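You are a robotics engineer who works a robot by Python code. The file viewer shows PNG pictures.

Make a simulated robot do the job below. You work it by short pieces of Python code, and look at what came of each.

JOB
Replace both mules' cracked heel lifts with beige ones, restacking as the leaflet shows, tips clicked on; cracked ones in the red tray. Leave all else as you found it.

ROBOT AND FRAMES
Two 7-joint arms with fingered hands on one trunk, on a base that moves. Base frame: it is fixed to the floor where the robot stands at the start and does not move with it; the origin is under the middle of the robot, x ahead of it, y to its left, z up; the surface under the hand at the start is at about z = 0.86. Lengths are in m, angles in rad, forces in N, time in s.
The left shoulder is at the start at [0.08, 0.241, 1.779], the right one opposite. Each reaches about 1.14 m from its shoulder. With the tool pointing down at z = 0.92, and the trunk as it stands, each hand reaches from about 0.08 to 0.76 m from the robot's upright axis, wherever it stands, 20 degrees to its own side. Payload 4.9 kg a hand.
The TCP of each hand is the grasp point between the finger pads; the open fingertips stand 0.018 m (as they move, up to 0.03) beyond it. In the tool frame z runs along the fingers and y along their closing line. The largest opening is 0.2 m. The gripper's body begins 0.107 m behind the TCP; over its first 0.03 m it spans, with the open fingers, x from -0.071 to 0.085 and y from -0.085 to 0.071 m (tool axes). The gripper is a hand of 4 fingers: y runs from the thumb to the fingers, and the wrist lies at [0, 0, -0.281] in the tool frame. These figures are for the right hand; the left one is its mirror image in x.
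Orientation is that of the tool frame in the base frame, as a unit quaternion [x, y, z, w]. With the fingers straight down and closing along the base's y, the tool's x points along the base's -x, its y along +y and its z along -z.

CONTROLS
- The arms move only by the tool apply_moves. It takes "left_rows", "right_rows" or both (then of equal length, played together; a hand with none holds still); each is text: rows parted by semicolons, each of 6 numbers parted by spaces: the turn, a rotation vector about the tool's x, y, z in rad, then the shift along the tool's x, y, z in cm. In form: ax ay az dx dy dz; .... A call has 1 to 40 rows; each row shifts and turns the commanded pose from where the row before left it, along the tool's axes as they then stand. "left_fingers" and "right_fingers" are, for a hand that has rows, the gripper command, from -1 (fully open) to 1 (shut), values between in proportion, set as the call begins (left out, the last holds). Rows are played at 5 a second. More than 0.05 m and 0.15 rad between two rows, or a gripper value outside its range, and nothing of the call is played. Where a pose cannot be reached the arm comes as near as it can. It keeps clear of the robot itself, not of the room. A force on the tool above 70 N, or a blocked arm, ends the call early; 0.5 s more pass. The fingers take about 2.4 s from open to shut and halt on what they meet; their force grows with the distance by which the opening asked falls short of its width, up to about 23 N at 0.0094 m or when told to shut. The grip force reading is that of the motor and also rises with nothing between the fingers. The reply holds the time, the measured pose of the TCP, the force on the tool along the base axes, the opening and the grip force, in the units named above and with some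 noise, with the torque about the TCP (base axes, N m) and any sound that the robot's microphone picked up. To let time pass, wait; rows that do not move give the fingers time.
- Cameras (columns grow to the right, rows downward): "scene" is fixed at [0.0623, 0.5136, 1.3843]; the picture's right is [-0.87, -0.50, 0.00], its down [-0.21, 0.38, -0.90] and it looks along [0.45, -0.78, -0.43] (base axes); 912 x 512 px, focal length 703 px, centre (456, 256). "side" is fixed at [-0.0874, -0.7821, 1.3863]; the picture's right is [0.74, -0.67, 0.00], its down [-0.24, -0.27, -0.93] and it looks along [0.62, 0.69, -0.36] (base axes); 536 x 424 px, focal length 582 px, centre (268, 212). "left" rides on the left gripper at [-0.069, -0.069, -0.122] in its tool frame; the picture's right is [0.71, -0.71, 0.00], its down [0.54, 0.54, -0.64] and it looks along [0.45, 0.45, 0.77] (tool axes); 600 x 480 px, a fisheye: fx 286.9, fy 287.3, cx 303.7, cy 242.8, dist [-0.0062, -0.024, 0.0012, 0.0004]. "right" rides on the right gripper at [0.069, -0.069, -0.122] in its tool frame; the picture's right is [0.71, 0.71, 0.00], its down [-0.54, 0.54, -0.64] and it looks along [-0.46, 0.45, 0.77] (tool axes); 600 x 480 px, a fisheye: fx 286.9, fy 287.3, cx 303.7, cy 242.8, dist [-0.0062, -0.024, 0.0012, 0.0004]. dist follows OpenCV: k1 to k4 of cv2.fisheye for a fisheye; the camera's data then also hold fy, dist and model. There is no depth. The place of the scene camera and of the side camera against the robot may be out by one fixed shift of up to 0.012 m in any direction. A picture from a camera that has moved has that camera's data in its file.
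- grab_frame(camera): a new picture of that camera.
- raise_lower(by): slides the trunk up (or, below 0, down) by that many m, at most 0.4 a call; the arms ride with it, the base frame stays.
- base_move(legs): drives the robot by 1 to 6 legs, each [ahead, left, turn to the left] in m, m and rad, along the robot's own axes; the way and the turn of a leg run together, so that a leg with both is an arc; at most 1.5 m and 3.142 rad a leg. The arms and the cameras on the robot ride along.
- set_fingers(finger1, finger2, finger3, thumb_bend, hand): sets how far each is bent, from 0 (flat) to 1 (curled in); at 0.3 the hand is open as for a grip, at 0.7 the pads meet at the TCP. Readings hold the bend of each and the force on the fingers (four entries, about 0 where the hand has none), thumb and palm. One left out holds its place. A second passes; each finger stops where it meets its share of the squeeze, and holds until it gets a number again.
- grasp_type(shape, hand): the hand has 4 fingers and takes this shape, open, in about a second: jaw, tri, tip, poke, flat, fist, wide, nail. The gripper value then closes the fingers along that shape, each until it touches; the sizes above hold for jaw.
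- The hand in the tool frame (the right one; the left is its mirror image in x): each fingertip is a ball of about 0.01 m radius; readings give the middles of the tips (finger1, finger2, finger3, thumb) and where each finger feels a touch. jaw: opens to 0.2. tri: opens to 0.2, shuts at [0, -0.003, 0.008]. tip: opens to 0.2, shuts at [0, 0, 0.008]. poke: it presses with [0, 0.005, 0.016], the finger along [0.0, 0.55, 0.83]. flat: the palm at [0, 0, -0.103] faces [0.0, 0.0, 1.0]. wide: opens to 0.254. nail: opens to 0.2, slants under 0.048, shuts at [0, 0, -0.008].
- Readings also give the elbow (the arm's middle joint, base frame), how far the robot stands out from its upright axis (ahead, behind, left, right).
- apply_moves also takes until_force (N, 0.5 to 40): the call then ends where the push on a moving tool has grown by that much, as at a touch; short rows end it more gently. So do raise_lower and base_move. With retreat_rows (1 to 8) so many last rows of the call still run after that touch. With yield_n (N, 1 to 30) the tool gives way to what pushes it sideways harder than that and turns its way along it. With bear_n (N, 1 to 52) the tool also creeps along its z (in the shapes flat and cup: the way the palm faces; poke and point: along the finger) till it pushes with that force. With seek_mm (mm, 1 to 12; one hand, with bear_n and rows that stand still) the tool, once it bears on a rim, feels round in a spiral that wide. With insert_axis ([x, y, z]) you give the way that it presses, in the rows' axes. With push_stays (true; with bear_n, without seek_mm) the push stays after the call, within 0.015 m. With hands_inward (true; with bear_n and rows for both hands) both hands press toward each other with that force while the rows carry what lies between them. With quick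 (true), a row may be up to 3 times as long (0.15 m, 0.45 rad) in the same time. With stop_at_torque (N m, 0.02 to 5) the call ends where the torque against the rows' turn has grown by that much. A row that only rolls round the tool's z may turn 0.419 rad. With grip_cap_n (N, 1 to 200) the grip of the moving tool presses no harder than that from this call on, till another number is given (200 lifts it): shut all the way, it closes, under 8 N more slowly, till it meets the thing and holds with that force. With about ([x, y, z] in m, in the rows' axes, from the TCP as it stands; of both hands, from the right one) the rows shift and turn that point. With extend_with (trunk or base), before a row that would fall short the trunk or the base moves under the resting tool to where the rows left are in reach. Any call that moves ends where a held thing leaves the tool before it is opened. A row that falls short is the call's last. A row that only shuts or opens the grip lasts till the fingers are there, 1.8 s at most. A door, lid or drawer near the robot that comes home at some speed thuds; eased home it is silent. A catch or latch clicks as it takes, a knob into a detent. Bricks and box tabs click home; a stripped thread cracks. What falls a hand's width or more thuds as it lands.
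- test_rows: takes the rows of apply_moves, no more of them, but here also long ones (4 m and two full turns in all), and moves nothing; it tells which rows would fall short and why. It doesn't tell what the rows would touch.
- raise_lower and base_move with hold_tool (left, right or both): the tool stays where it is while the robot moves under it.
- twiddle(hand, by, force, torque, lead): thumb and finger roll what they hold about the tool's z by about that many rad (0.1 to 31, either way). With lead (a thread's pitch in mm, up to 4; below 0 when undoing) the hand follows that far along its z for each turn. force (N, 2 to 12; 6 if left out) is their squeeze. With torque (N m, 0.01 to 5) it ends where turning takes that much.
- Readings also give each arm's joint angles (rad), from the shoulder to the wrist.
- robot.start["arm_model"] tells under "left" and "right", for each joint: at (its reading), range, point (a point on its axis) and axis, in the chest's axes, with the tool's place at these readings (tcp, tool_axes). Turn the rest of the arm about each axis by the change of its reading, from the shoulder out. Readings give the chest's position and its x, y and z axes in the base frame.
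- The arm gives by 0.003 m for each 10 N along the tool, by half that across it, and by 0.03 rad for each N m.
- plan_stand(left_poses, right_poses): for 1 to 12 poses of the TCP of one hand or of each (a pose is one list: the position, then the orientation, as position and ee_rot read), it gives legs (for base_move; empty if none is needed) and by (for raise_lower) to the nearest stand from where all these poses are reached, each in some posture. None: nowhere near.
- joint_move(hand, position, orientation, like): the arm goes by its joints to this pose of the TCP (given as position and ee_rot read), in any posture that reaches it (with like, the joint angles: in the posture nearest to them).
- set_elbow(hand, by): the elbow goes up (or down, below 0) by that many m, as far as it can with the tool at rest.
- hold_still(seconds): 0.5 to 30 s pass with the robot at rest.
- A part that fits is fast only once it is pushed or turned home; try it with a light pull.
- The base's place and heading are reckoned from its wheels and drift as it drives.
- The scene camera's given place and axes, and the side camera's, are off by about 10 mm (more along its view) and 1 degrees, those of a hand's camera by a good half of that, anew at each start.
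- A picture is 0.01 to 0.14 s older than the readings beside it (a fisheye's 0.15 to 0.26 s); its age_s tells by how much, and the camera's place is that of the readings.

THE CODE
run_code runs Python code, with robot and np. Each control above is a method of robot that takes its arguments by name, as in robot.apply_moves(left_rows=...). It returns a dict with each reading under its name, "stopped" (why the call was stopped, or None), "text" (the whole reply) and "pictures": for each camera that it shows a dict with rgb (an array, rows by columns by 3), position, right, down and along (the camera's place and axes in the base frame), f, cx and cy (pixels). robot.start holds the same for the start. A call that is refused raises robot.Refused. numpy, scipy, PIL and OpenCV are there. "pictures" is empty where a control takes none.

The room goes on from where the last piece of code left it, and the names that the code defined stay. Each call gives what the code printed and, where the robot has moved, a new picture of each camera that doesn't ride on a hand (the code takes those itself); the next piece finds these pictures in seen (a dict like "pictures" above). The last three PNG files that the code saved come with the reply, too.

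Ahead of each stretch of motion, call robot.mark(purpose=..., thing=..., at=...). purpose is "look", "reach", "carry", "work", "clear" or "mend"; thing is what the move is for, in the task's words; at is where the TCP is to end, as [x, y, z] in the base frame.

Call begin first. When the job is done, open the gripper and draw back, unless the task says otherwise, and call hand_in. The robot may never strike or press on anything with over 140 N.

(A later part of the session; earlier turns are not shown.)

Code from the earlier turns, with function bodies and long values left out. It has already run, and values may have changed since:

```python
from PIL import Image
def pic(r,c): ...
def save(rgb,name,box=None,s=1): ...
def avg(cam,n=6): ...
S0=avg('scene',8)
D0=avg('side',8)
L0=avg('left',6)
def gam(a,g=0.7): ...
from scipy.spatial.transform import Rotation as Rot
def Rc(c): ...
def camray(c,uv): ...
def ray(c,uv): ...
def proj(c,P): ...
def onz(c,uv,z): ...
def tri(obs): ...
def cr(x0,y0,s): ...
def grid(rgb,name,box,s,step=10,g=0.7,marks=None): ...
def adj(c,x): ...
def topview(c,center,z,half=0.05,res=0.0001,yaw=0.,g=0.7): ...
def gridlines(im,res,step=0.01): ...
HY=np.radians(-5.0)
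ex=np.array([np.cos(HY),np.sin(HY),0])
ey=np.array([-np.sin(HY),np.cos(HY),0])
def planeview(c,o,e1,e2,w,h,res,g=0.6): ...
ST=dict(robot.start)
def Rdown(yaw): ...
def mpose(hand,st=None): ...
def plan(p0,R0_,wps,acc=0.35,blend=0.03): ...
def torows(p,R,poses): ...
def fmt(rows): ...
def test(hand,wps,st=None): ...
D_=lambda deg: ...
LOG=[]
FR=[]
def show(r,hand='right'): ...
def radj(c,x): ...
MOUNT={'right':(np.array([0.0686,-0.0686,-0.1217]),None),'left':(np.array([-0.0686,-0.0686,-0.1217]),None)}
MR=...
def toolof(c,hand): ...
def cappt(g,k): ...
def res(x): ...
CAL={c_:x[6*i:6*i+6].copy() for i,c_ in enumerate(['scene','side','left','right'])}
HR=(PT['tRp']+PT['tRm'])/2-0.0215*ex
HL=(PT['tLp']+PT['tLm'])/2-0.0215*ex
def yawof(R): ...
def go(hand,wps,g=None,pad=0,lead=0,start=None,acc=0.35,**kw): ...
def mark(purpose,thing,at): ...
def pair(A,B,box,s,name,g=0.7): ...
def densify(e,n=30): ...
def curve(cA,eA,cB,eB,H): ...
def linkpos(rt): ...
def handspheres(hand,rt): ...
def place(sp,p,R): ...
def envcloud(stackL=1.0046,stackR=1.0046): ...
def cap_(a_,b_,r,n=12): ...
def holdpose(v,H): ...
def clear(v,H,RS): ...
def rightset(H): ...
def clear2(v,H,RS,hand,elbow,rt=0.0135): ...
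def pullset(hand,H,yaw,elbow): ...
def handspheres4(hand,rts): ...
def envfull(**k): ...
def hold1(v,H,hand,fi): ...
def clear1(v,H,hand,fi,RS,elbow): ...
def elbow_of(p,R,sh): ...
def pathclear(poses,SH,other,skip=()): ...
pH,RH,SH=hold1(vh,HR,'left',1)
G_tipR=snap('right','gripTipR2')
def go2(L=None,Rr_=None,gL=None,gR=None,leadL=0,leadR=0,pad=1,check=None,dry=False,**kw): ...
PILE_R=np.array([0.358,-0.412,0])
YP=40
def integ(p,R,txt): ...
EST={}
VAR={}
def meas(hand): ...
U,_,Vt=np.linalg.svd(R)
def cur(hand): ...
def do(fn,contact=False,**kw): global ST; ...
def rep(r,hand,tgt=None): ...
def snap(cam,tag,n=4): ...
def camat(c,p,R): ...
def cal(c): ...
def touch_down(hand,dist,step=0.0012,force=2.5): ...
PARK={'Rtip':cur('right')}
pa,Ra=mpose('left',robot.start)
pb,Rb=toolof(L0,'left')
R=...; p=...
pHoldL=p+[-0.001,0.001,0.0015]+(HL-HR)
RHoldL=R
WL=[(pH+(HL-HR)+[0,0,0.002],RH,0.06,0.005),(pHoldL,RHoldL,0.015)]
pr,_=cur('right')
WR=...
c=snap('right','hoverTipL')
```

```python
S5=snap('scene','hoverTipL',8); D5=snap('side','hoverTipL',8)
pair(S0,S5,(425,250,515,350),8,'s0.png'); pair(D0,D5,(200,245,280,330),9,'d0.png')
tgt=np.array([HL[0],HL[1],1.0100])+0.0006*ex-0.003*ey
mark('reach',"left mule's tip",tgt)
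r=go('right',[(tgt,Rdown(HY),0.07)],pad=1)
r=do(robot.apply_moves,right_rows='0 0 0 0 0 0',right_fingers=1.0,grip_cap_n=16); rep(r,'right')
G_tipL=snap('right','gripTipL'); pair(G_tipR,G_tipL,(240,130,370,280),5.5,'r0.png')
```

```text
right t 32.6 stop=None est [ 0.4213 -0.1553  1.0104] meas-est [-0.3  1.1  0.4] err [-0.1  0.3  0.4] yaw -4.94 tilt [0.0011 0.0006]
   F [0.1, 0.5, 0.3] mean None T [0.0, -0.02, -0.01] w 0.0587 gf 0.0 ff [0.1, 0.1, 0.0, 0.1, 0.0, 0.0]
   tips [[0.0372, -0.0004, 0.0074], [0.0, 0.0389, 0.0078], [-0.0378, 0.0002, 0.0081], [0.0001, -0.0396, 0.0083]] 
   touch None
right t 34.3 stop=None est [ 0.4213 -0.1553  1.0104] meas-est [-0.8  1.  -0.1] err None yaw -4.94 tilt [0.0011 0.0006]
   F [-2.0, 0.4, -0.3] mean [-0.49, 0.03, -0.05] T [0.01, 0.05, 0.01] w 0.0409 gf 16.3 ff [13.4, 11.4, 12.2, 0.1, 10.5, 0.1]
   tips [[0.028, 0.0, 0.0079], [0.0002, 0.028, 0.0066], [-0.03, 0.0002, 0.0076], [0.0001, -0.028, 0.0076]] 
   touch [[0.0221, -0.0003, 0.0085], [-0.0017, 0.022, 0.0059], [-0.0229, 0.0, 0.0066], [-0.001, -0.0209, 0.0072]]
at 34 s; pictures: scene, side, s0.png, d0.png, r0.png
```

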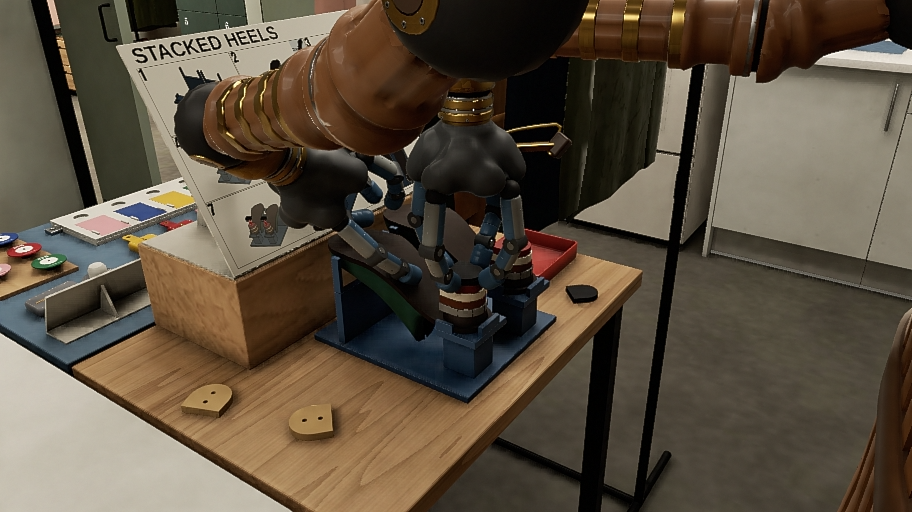

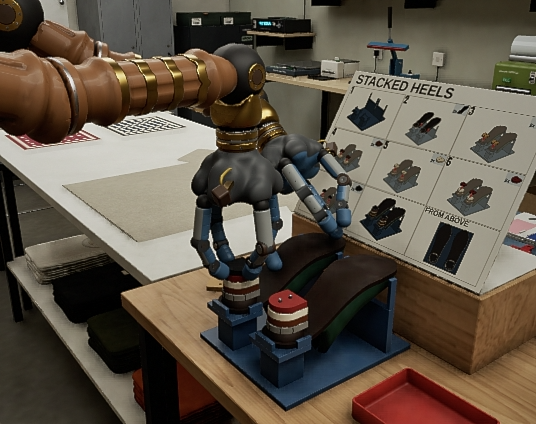

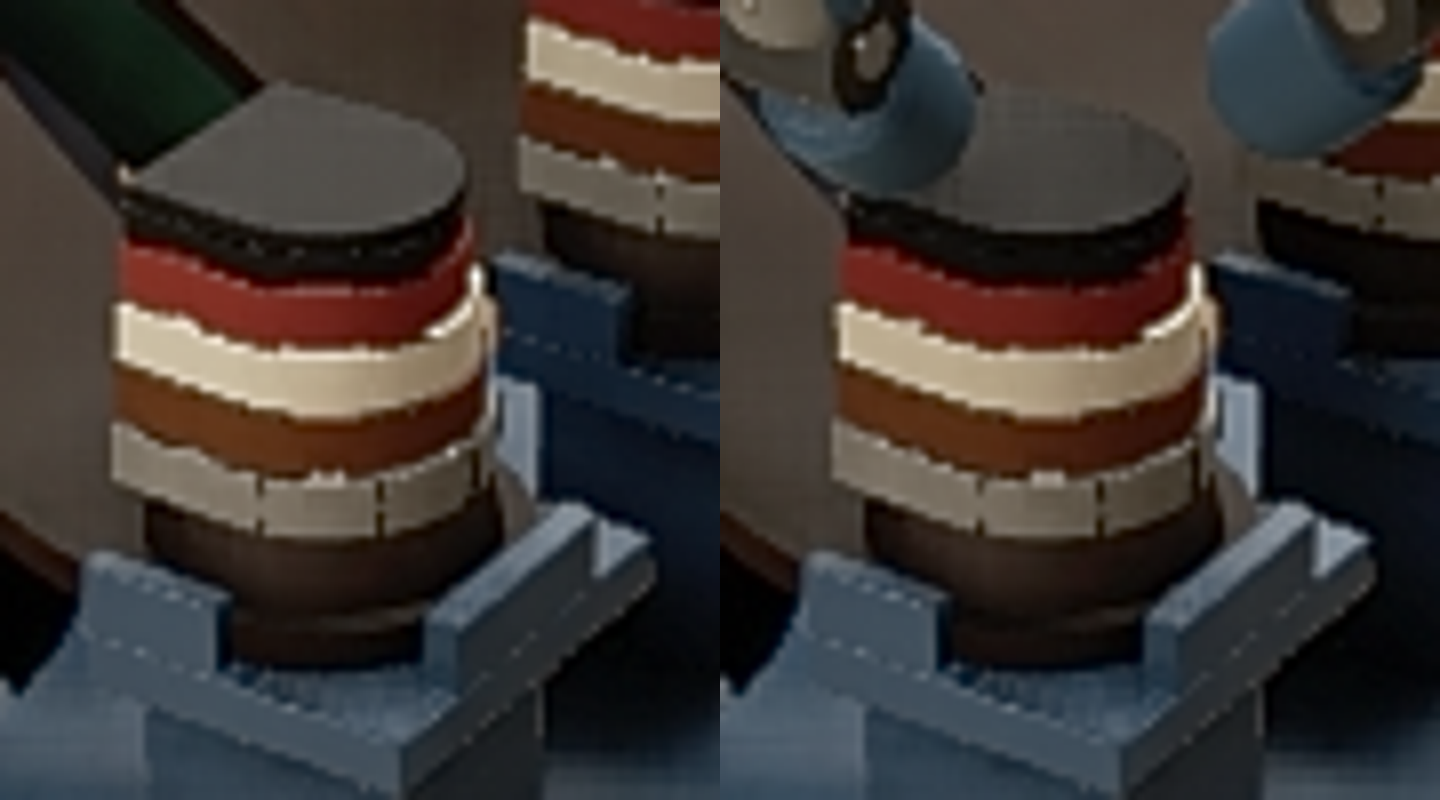

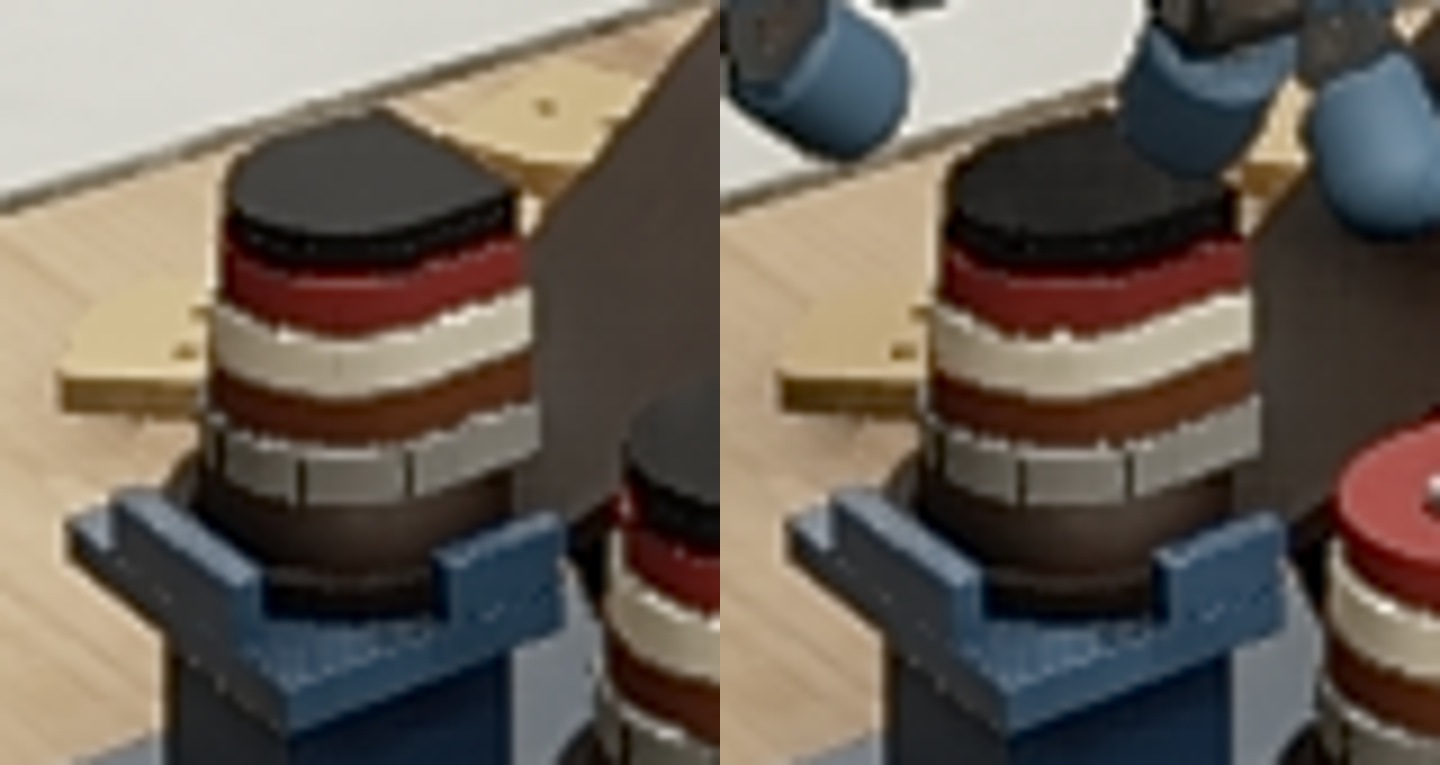

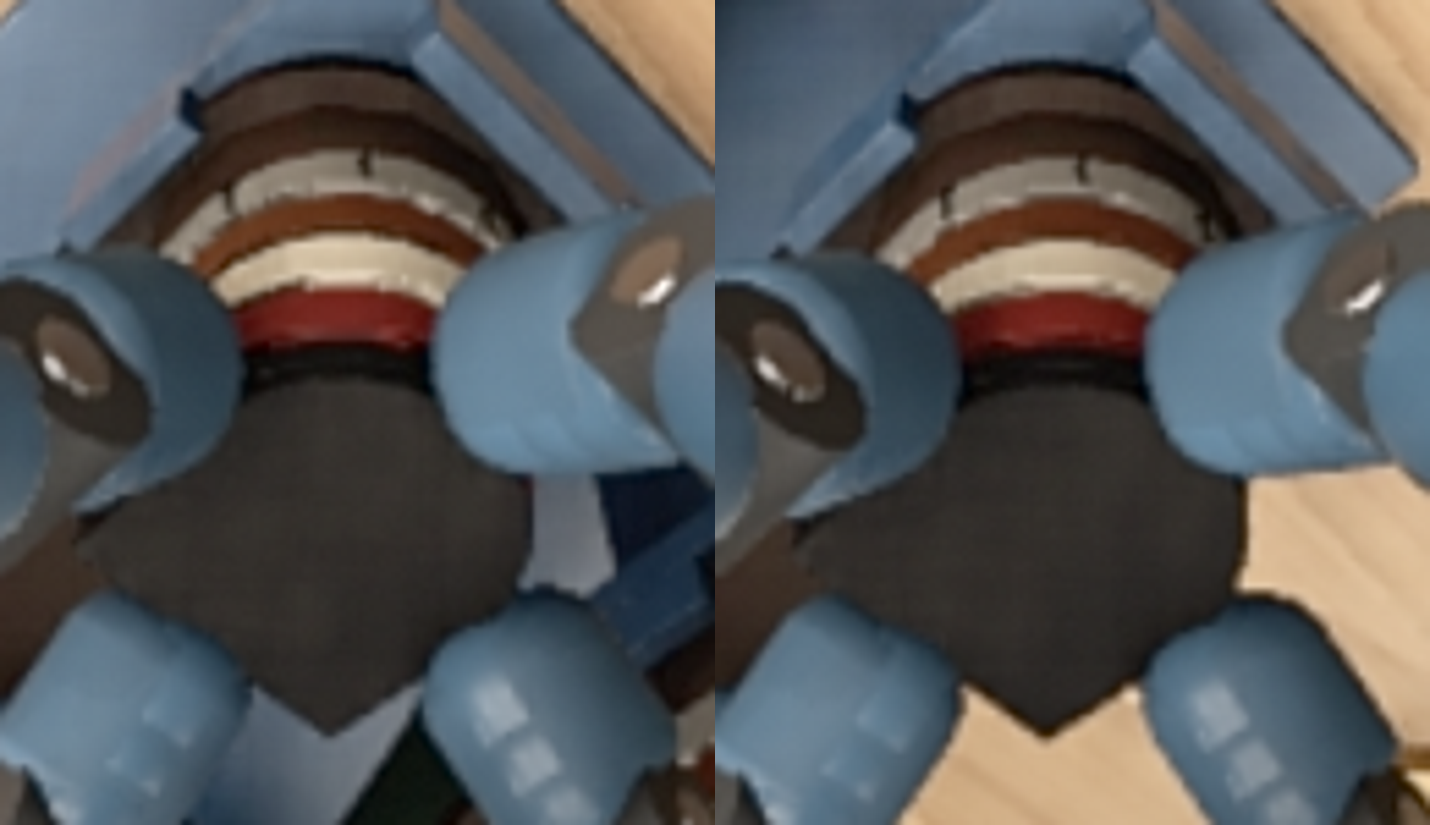

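```python
GRIP={'Ltip':cur('right')}; GRIP['Rtip']=(np.array([0.4105,-0.2686,1.0104]),Rdown(HY))
mark('work',"left mule's tip",cur('right')[0]+[0,0,0.007])
r=do(robot.apply_moves,right_rows=fmt([[0,0,0,0,0,-0.14]]*5+[np.zeros(6)]*2),contact=True); rep(r,'right')
if 'pop' in str(r.get('heard','')) and abs(r['right_mean force'][2])<1.2:
    pl,Rl=cur('left'); pr,_=cur('right')
    WL=[(pl+[0.0,0.012,0.035],RH,0.08),(pl+[0.005,0.03,0.07],RH,0.12)]; WR=[(pr+[0,0,0.055],None,0.09)]
    mark('carry',"left mule's tip",WR[-1][0])
    r=go2(WL,WR,pad=2)
    c=snap('right','upTipL'); S4=snap('scene','upTipL',8); D4=snap('side','upTipL',8)
    grid(c['rgb'],'r0.png',(230,90,390,280),6,10)
```

```text
right t 35.8 stop=None est [ 0.4213 -0.1553  1.0174] meas-est [-1.6  0.6  0.7] err None yaw -4.94 tilt [0.0011 0.0006]
   F [-0.7, 1.0, -0.7] mean [0.14, 0.41, -0.55] T [-0.01, 0.02, 0.01] w 0.0408 gf 16.4 ff [15.4, 13.2, 15.5, 0.1, 12.3, 0.1]
   tips [[0.028, 0.0, 0.0079], [0.0002, 0.028, 0.0066], [-0.0297, 0.0003, 0.0071], [0.0001, -0.028, 0.0076]] 
   touch [[0.0217, -0.0001, 0.0082], [-0.001, 0.0222, 0.0073], [-0.0226, 0.0, 0.0078], [-0.0012, -0.0216, 0.0071]]
   * heard pop
left t 37.8 stop=None est [ 0.5855 -0.1666  1.1069] meas-est [0.2 0.3 0.1] err [0.2 0.3 0.1] yaw 54.28 tilt [-0.0584 -0.8167]
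   F [0.5, -0.4, -0.7] mean [-0.11, -0.23, 0.32] T [0.0, -0.01, 0.0] w 0.0131 gf 0.0 ff [0.1, 0.1, 0.0, 0.0, 0.0, 0.2]
   tips [[-0.0204, 0.0001, 0.0082], [0.0002, 0.1103, 0.0078], [0.0198, 0.0, 0.0081], [-0.0002, -0.0205, 0.0074]] 
   touch None
right t 37.8 stop=None est [ 0.4211 -0.1554  1.0726] meas-est [-0.5 -0.3  0.4] err [-0.2 -0.1  0.2] yaw -4.92 tilt [0.0016 0.0013]
   F [-0.1, 0.8, -0.3] mean [0.3, -0.19, -0.27] T [-0.03, -0.01, 0.0] w 0.0408 gf 16.3 ff [15.5, 13.7, 15.9, 0.0, 12.1, 0.1]
   tips [[0.028, 0.0, 0.0079], [0.0002, 0.028, 0.0066], [-0.0285, 0.0, 0.0079], [0.0001, -0.028, 0.0076]] 
   touch [[0.0213, 0.0001, 0.0074], [-0.0012, 0.0221, 0.0076], [-0.0236, -0.0001, 0.008], [0.0003, -0.0212, 0.0065]]
at 38 s; pictures: scene, side, r0.png
```

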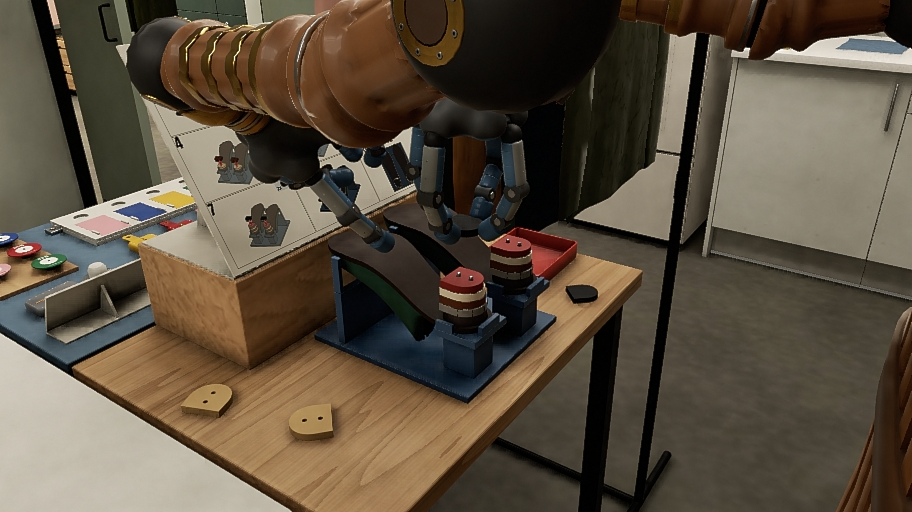

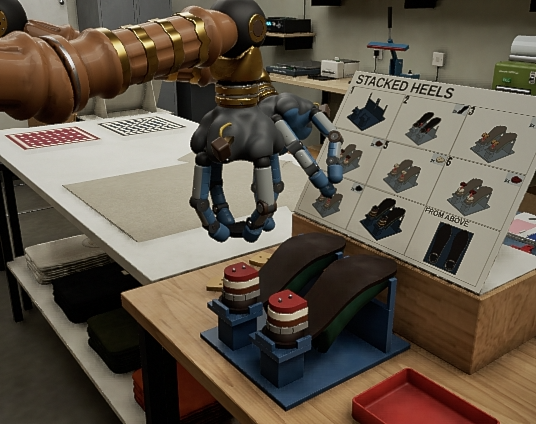

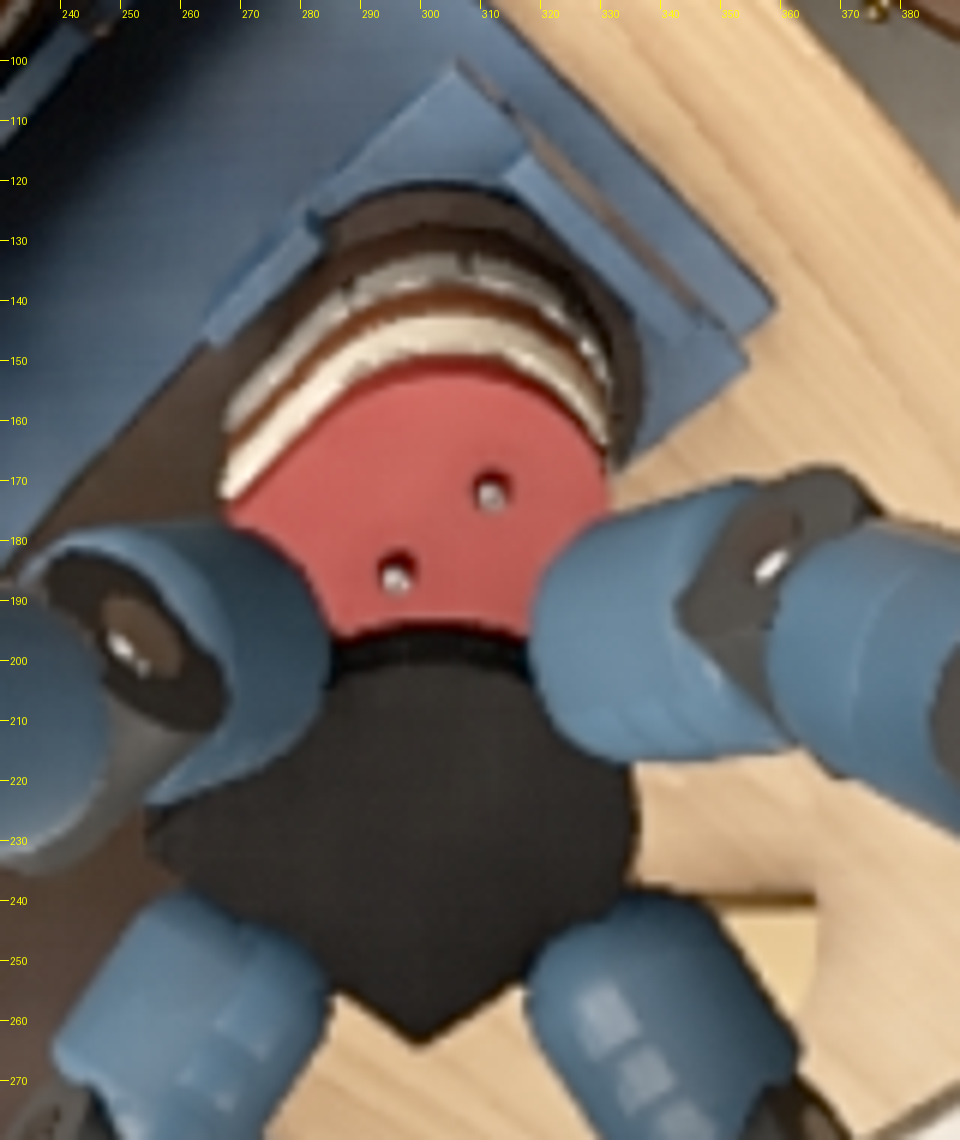

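```python
def getf(cam,tag): return [f for f in FR if f['cam']==cam and f['tag']==tag][-1]
fR=getf('right','upTipR'); fR['est']={'right':(np.array([0.4105,-0.2688,1.0724]),Rot.from_rotvec([-0.0005,-0.001,-0.0015]).as_matrix()@Rdown(HY))}
fL=getf('right','upTipL')
HL=np.array([0.4212,-0.1548,1.0046])
Image.fromarray(np.hstack([gridlines(topview(cal(f),H,0.996,0.035,0.0001,HY),0.0001) for f,H in ((fL,HL),(fR,HR))])).save('a.png')
Image.fromarray(np.vstack([np.hstack([gridlines(topview(cal(f),H,0.996,0.035,0.0001,HY),0.0001) for H in (HL,HR)]) for f in (S4,D4)])).save('b.png')
```

```text
at 38 s; pictures: a.png, b.png
```

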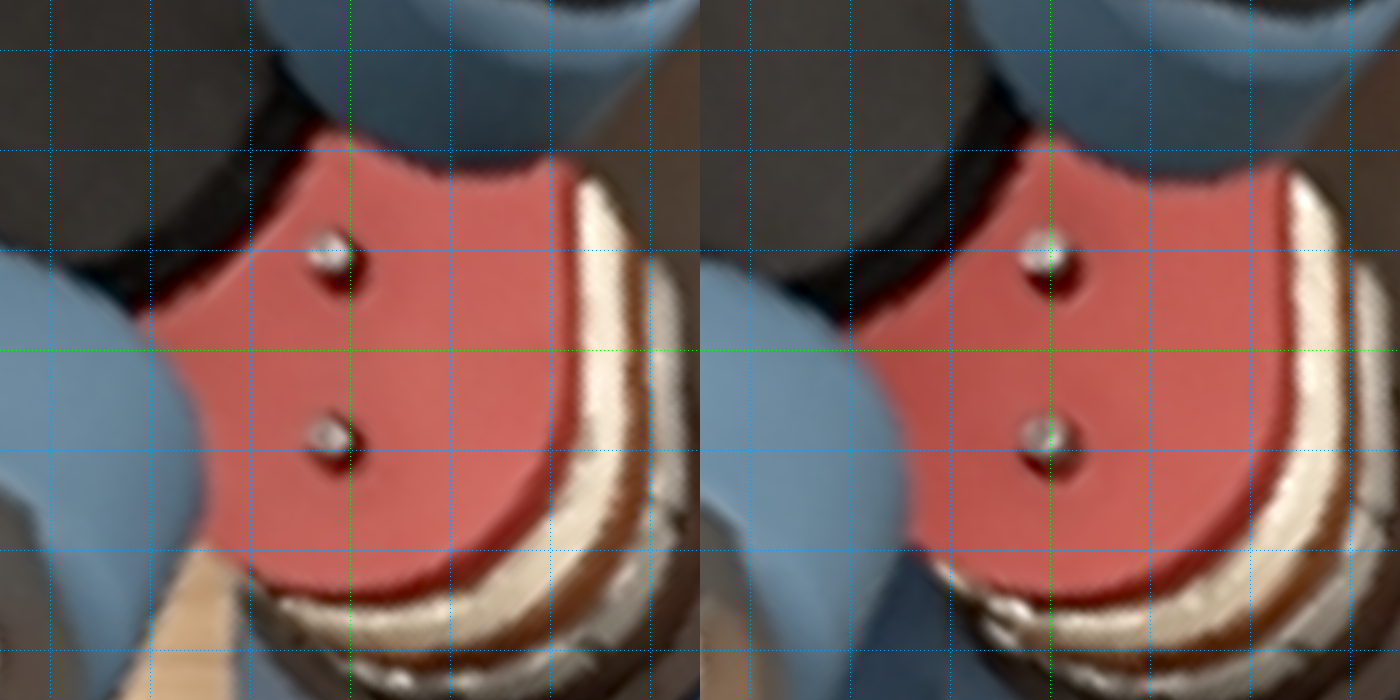

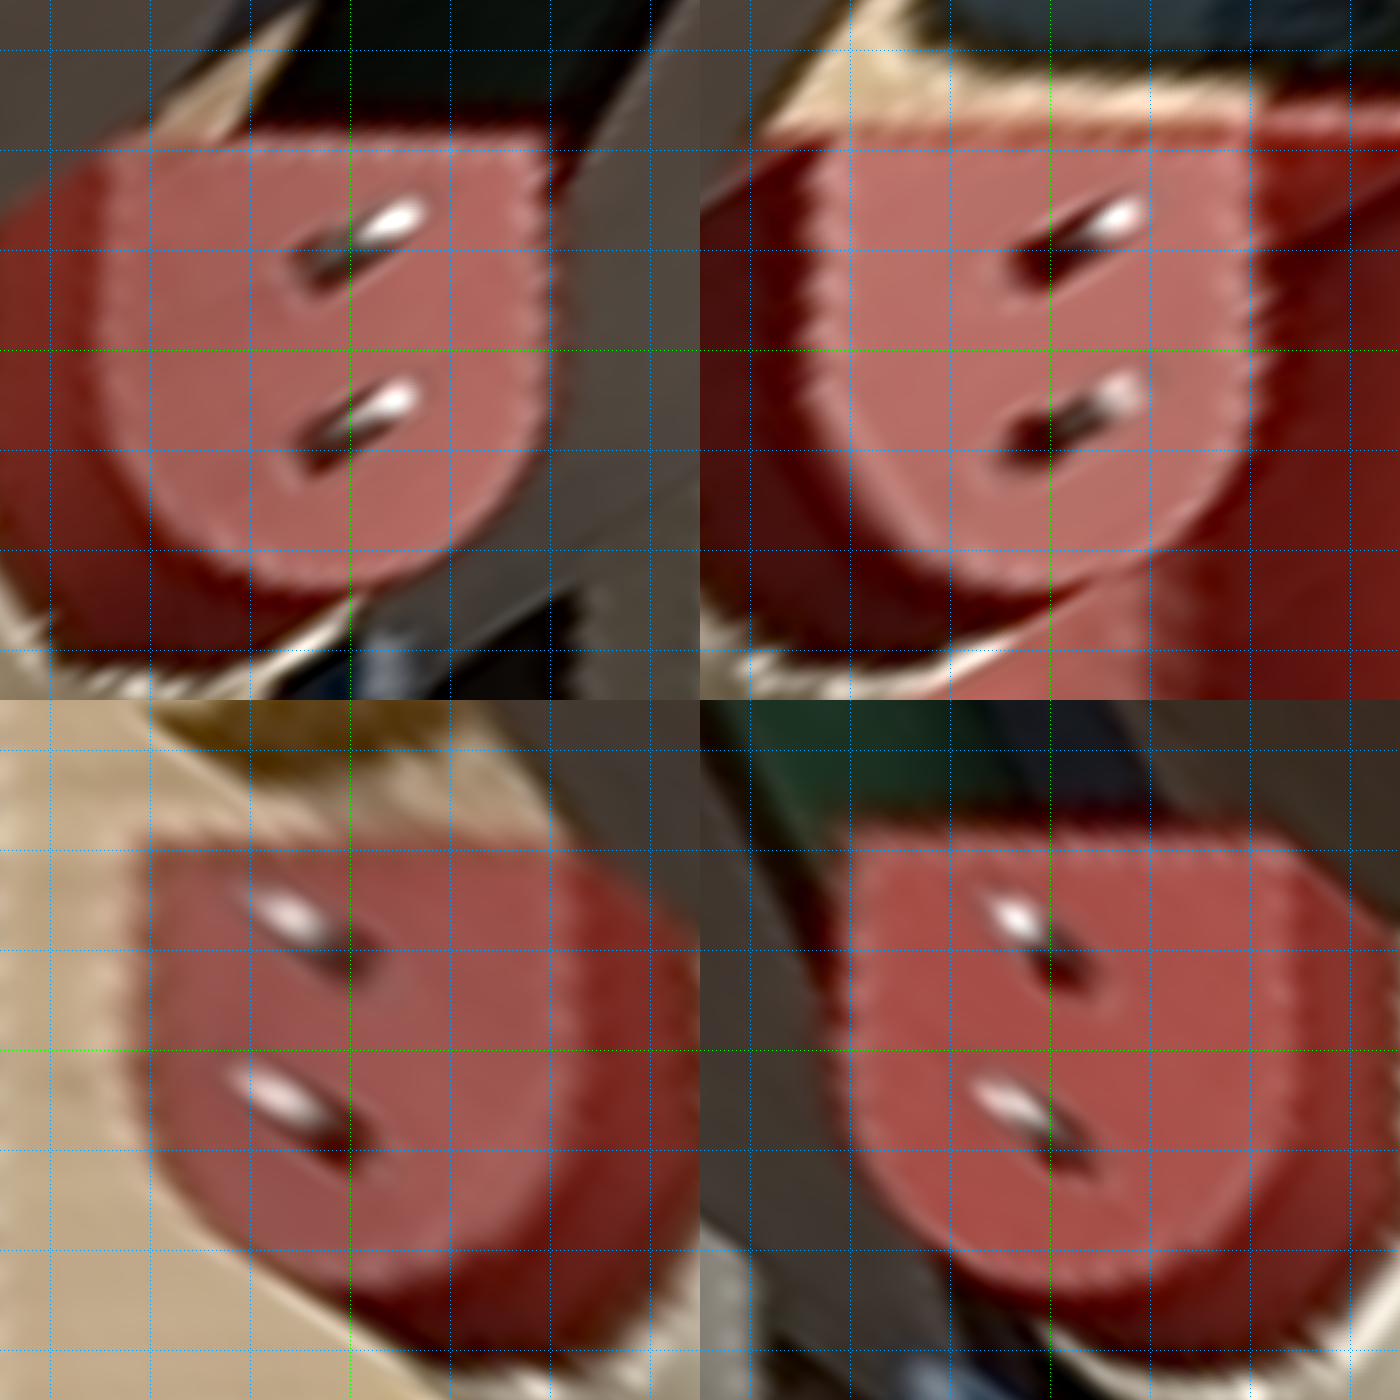

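```python
PIN={'R':np.array([0.4103,-0.2688,0]),'L':np.array([0.4210,-0.1540,0])}
TOP={'red':0.995,'cream':0.985,'brown':0.975,'cracked':0.965,'beige':0.965}; COFF={'red':-0.0009,'cream':-0.0013,'brown':-0.0018,'cracked':-0.0023,'beige':-0.0023}
ENV=envfull(stackL=0.999,stackR=0.999)
pp,Rp=PARK['Rtip']
WR=[(np.array([0.375,-0.36,1.062]),D_(30),0.22,0.06),(np.array([pp[0],pp[1],0.97]),D_(YP),0.2),(np.array([pp[0],pp[1],0.891]),None,0.08)]
WL=[(np.array([0.50,-0.09,1.10]),Rot.from_rotvec(Rot.from_matrix(Rdown(HY)@RH.T).as_rotvec()*0.7).as_matrix()@RH,0.2,0.04),(PIN['L']+COFF['red']*ex+[0,0,1.05],Rdown(HY),0.12)]
go2(WL,WR,gL=0.39,leadL=2,check=(handspheres4('left',[0.041,0.07,0.041,0.041]),handspheres4('right',[0.029]*4)),dry=True)
```

```text
rows 16 hand-hand [27, 34, 47, 75, 113, 153, 187, 206, 210, 202, 186, 165, 146, 133, 130, 130]
env [(43, 56), (43, 55), (48, 53), (52, 51), (62, 48), (65, 52), (68, 57), (72, 58), (74, 58), (72, 57), (69, 53), (57, 42), (46, 30), (38, 18), (36, 11), (36, 11)]
every row is in reach
at 38 s; pictures: scene, side
```

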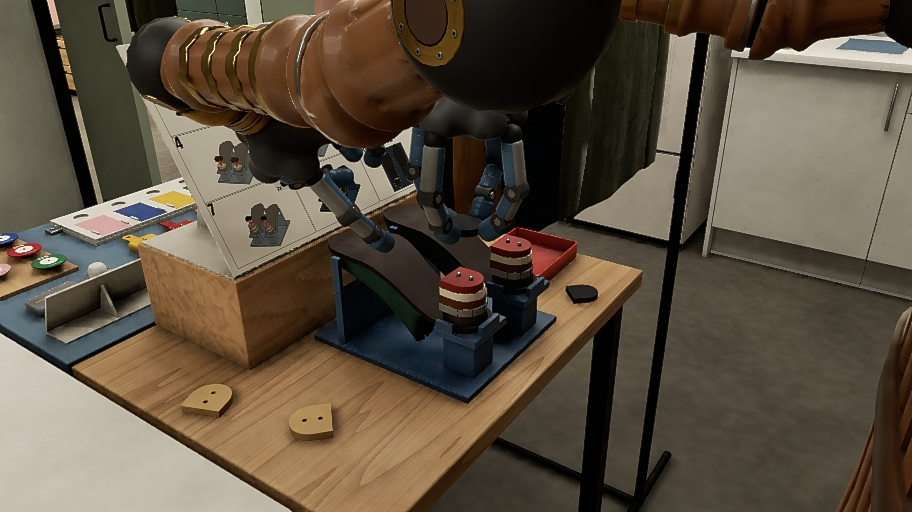

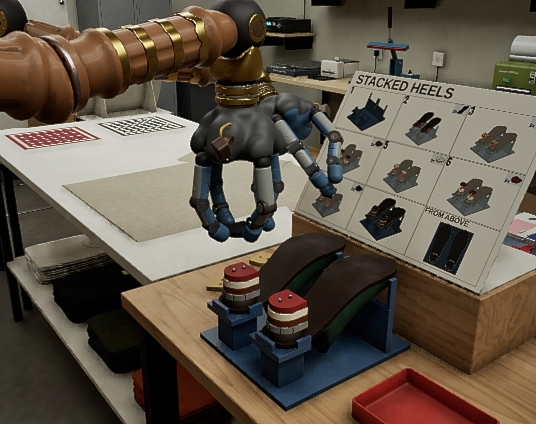

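```python
Image.fromarray(gridlines(topview(cal(S4),pp,0.870,0.04,0.0001,np.radians(YP)),0.0001)).save('a.png')
mark('carry',"left mule's tip",[pp[0],pp[1],0.885])
r=go2(WL,WR,gL=0.39,leadL=2,pad=2)
c=snap('right','parkTipL'); grid(c['rgb'],'r0.png',(230,140,390,290),6,10)
c=snap('left','hoverRedL'); grid(c['rgb'],'l0.png',(200,100,410,310),6,10)
```

```text
left t 41.6 stop=None est [ 0.4196 -0.1544  1.0508] meas-est [-0.5 -0.4  0.7] err [-0.5 -0.5  0.8] yaw -4.93 tilt [ 0.0001 -0.0004]
   F [1.1, -0.2, 0.1] mean [-0.01, -0.05, -0.02] T [-0.03, -0.01, 0.0] w 0.0614 gf 0.1 ff [0.0, 0.1, 0.0, 0.1, 0.1, 0.1]
   tips [[-0.0393, 0.0006, 0.0081], [-0.0008, 0.0398, 0.0087], [0.0401, -0.0005, 0.0083], [-0.0003, -0.0401, 0.008]] 
   touch None
right t 41.6 stop=None est [ 0.3587 -0.4131  0.8912] meas-est [ 0.  -0.5  0.2] err [ 0.  -0.4  0.2] yaw 39.90 tilt [-0.0017  0.    ]
   F [-0.3, 0.0, 0.1] mean [0.2, -0.34, -0.44] T [0.03, -0.03, 0.03] w 0.0408 gf 16.6 ff [15.1, 14.5, 16.0, 0.1, 12.1, 0.1]
   tips [[0.028, 0.0, 0.0079], [0.0002, 0.028, 0.0066], [-0.0294, -0.0004, 0.0067], [0.0001, -0.028, 0.0076]] 
   touch [[0.0219, 0.0017, 0.0081], [-0.0002, 0.0219, 0.007], [-0.0221, 0.0002, 0.0067], [-0.0001, -0.0213, 0.0069]]
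at 42 s; pictures: scene, side, a.png, r0.png, l0.png
```

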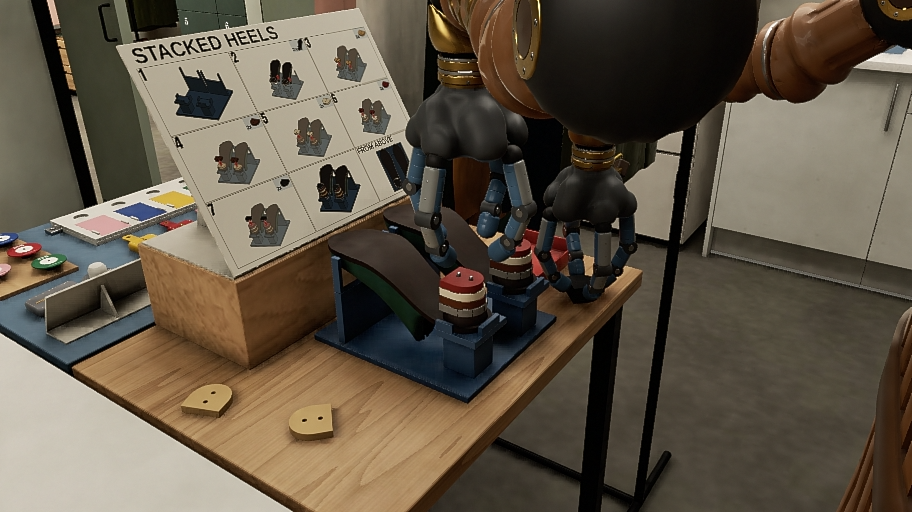

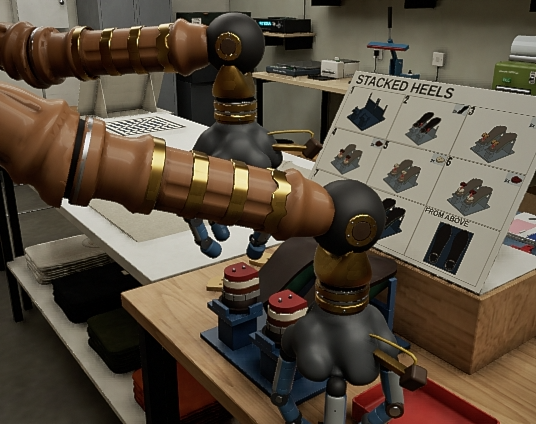

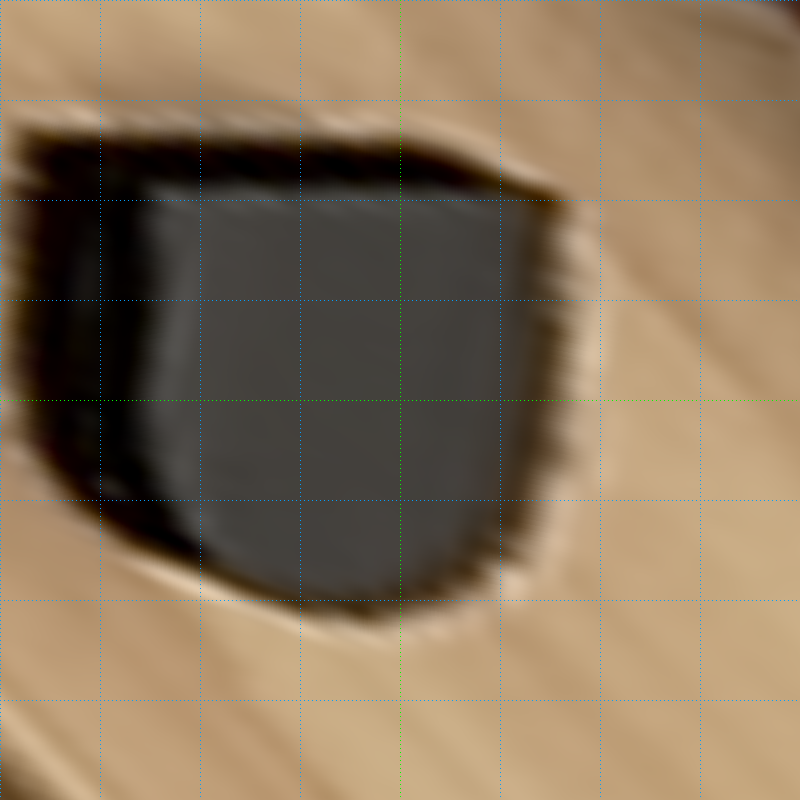

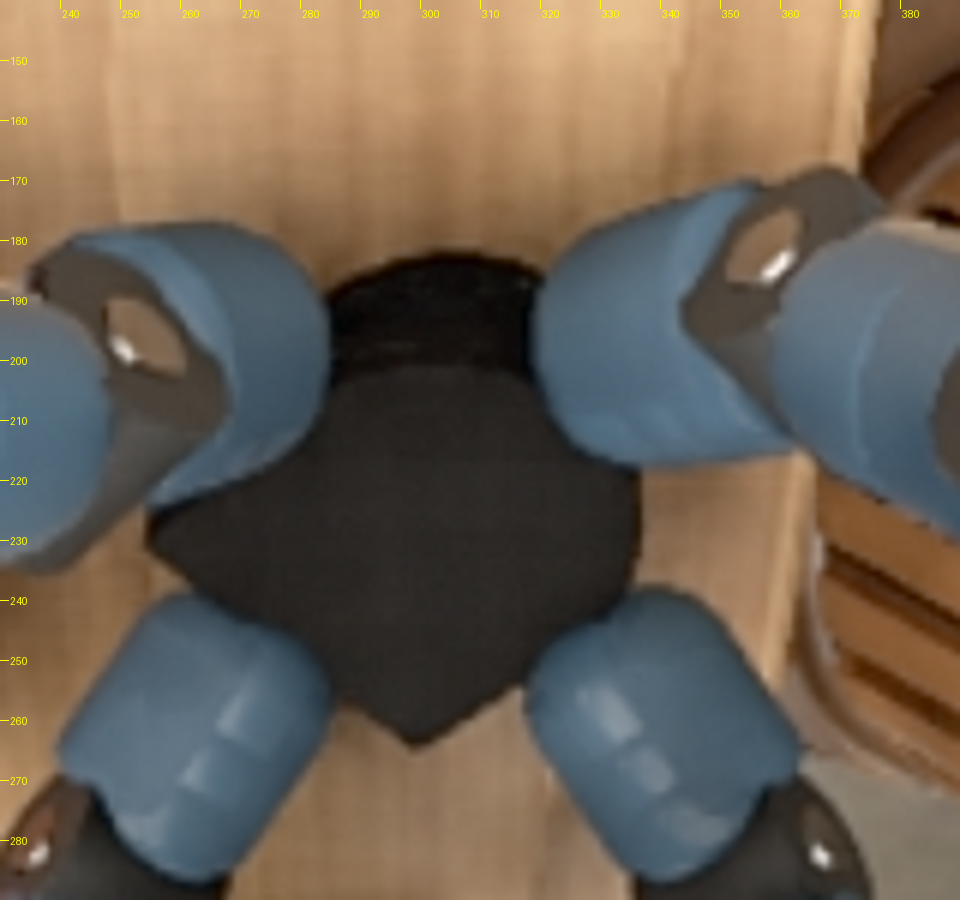

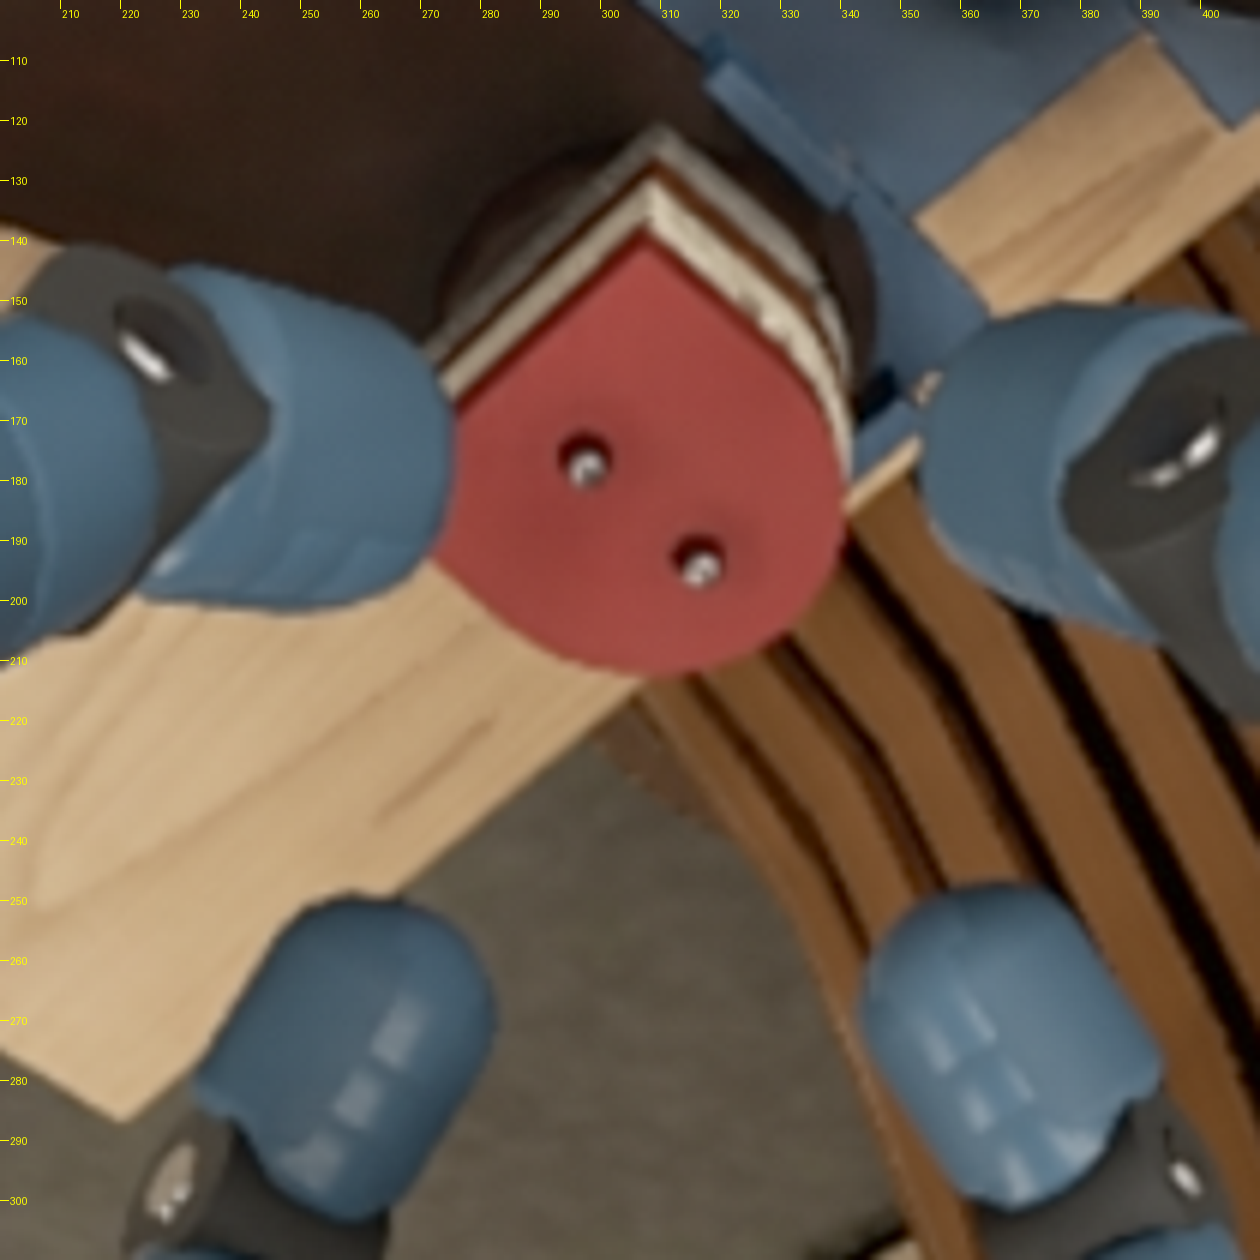

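```python
cL=getf('left','hoverRedL')
Image.fromarray(gridlines(topview(cal(cL),PIN['L'],0.995,0.035,0.0001,HY),0.0001)).save('a.png')
S6=snap('scene','hoverRedL',8); D6=snap('side','hoverRedL',8)
p,R=cur('left'); tips=p+np.array(ST['left_fingertips'])@R.T
grid(S6['rgb'],'s0.png',(400,190,550,330),7,10,marks=proj(cal(S6),np.vstack([tips,PIN['L']+0.009*ex+[0,0,0.999],PIN['L']-0.009*ex+[0,0,0.999]])))
r=touch_down('right',0.009,step=0.0013)
c=snap('right','parkedTipL'); grid(c['rgb'],'r0.png',(230,140,390,290),6,10)
```

```text
right t 43.5 stop=stopped in row 7 (right hand): the force on the tool changed by as much as was asked; the commanded pose now lies on the row's line, as far along as the tool got est [ 0.3589 -0.4129  0.8846] meas-est [0.4 0.4 0. ] err None yaw 39.82 tilt [-0.0034 -0.0002]
   F [-0.9, 0.2, 0.7] mean None T [-0.01, 0.03, 0.01] w 0.0405 gf 16.6 ff [15.1, 14.8, 16.1, 0.0, 12.1, 0.0]
   tips [[0.0286, -0.0002, 0.0079], [0.0008, 0.0286, 0.0062], [-0.0284, 0.0004, 0.0071], [0.0001, -0.028, 0.0076]] 
   touch [[0.0219, 0.0012, 0.0081], [0.0001, 0.0213, 0.0067], [-0.0217, 0.0011, 0.0061], [0.0003, -0.0207, 0.0065]]
at 44 s; pictures: scene, side, a.png, s0.png, r0.png
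```

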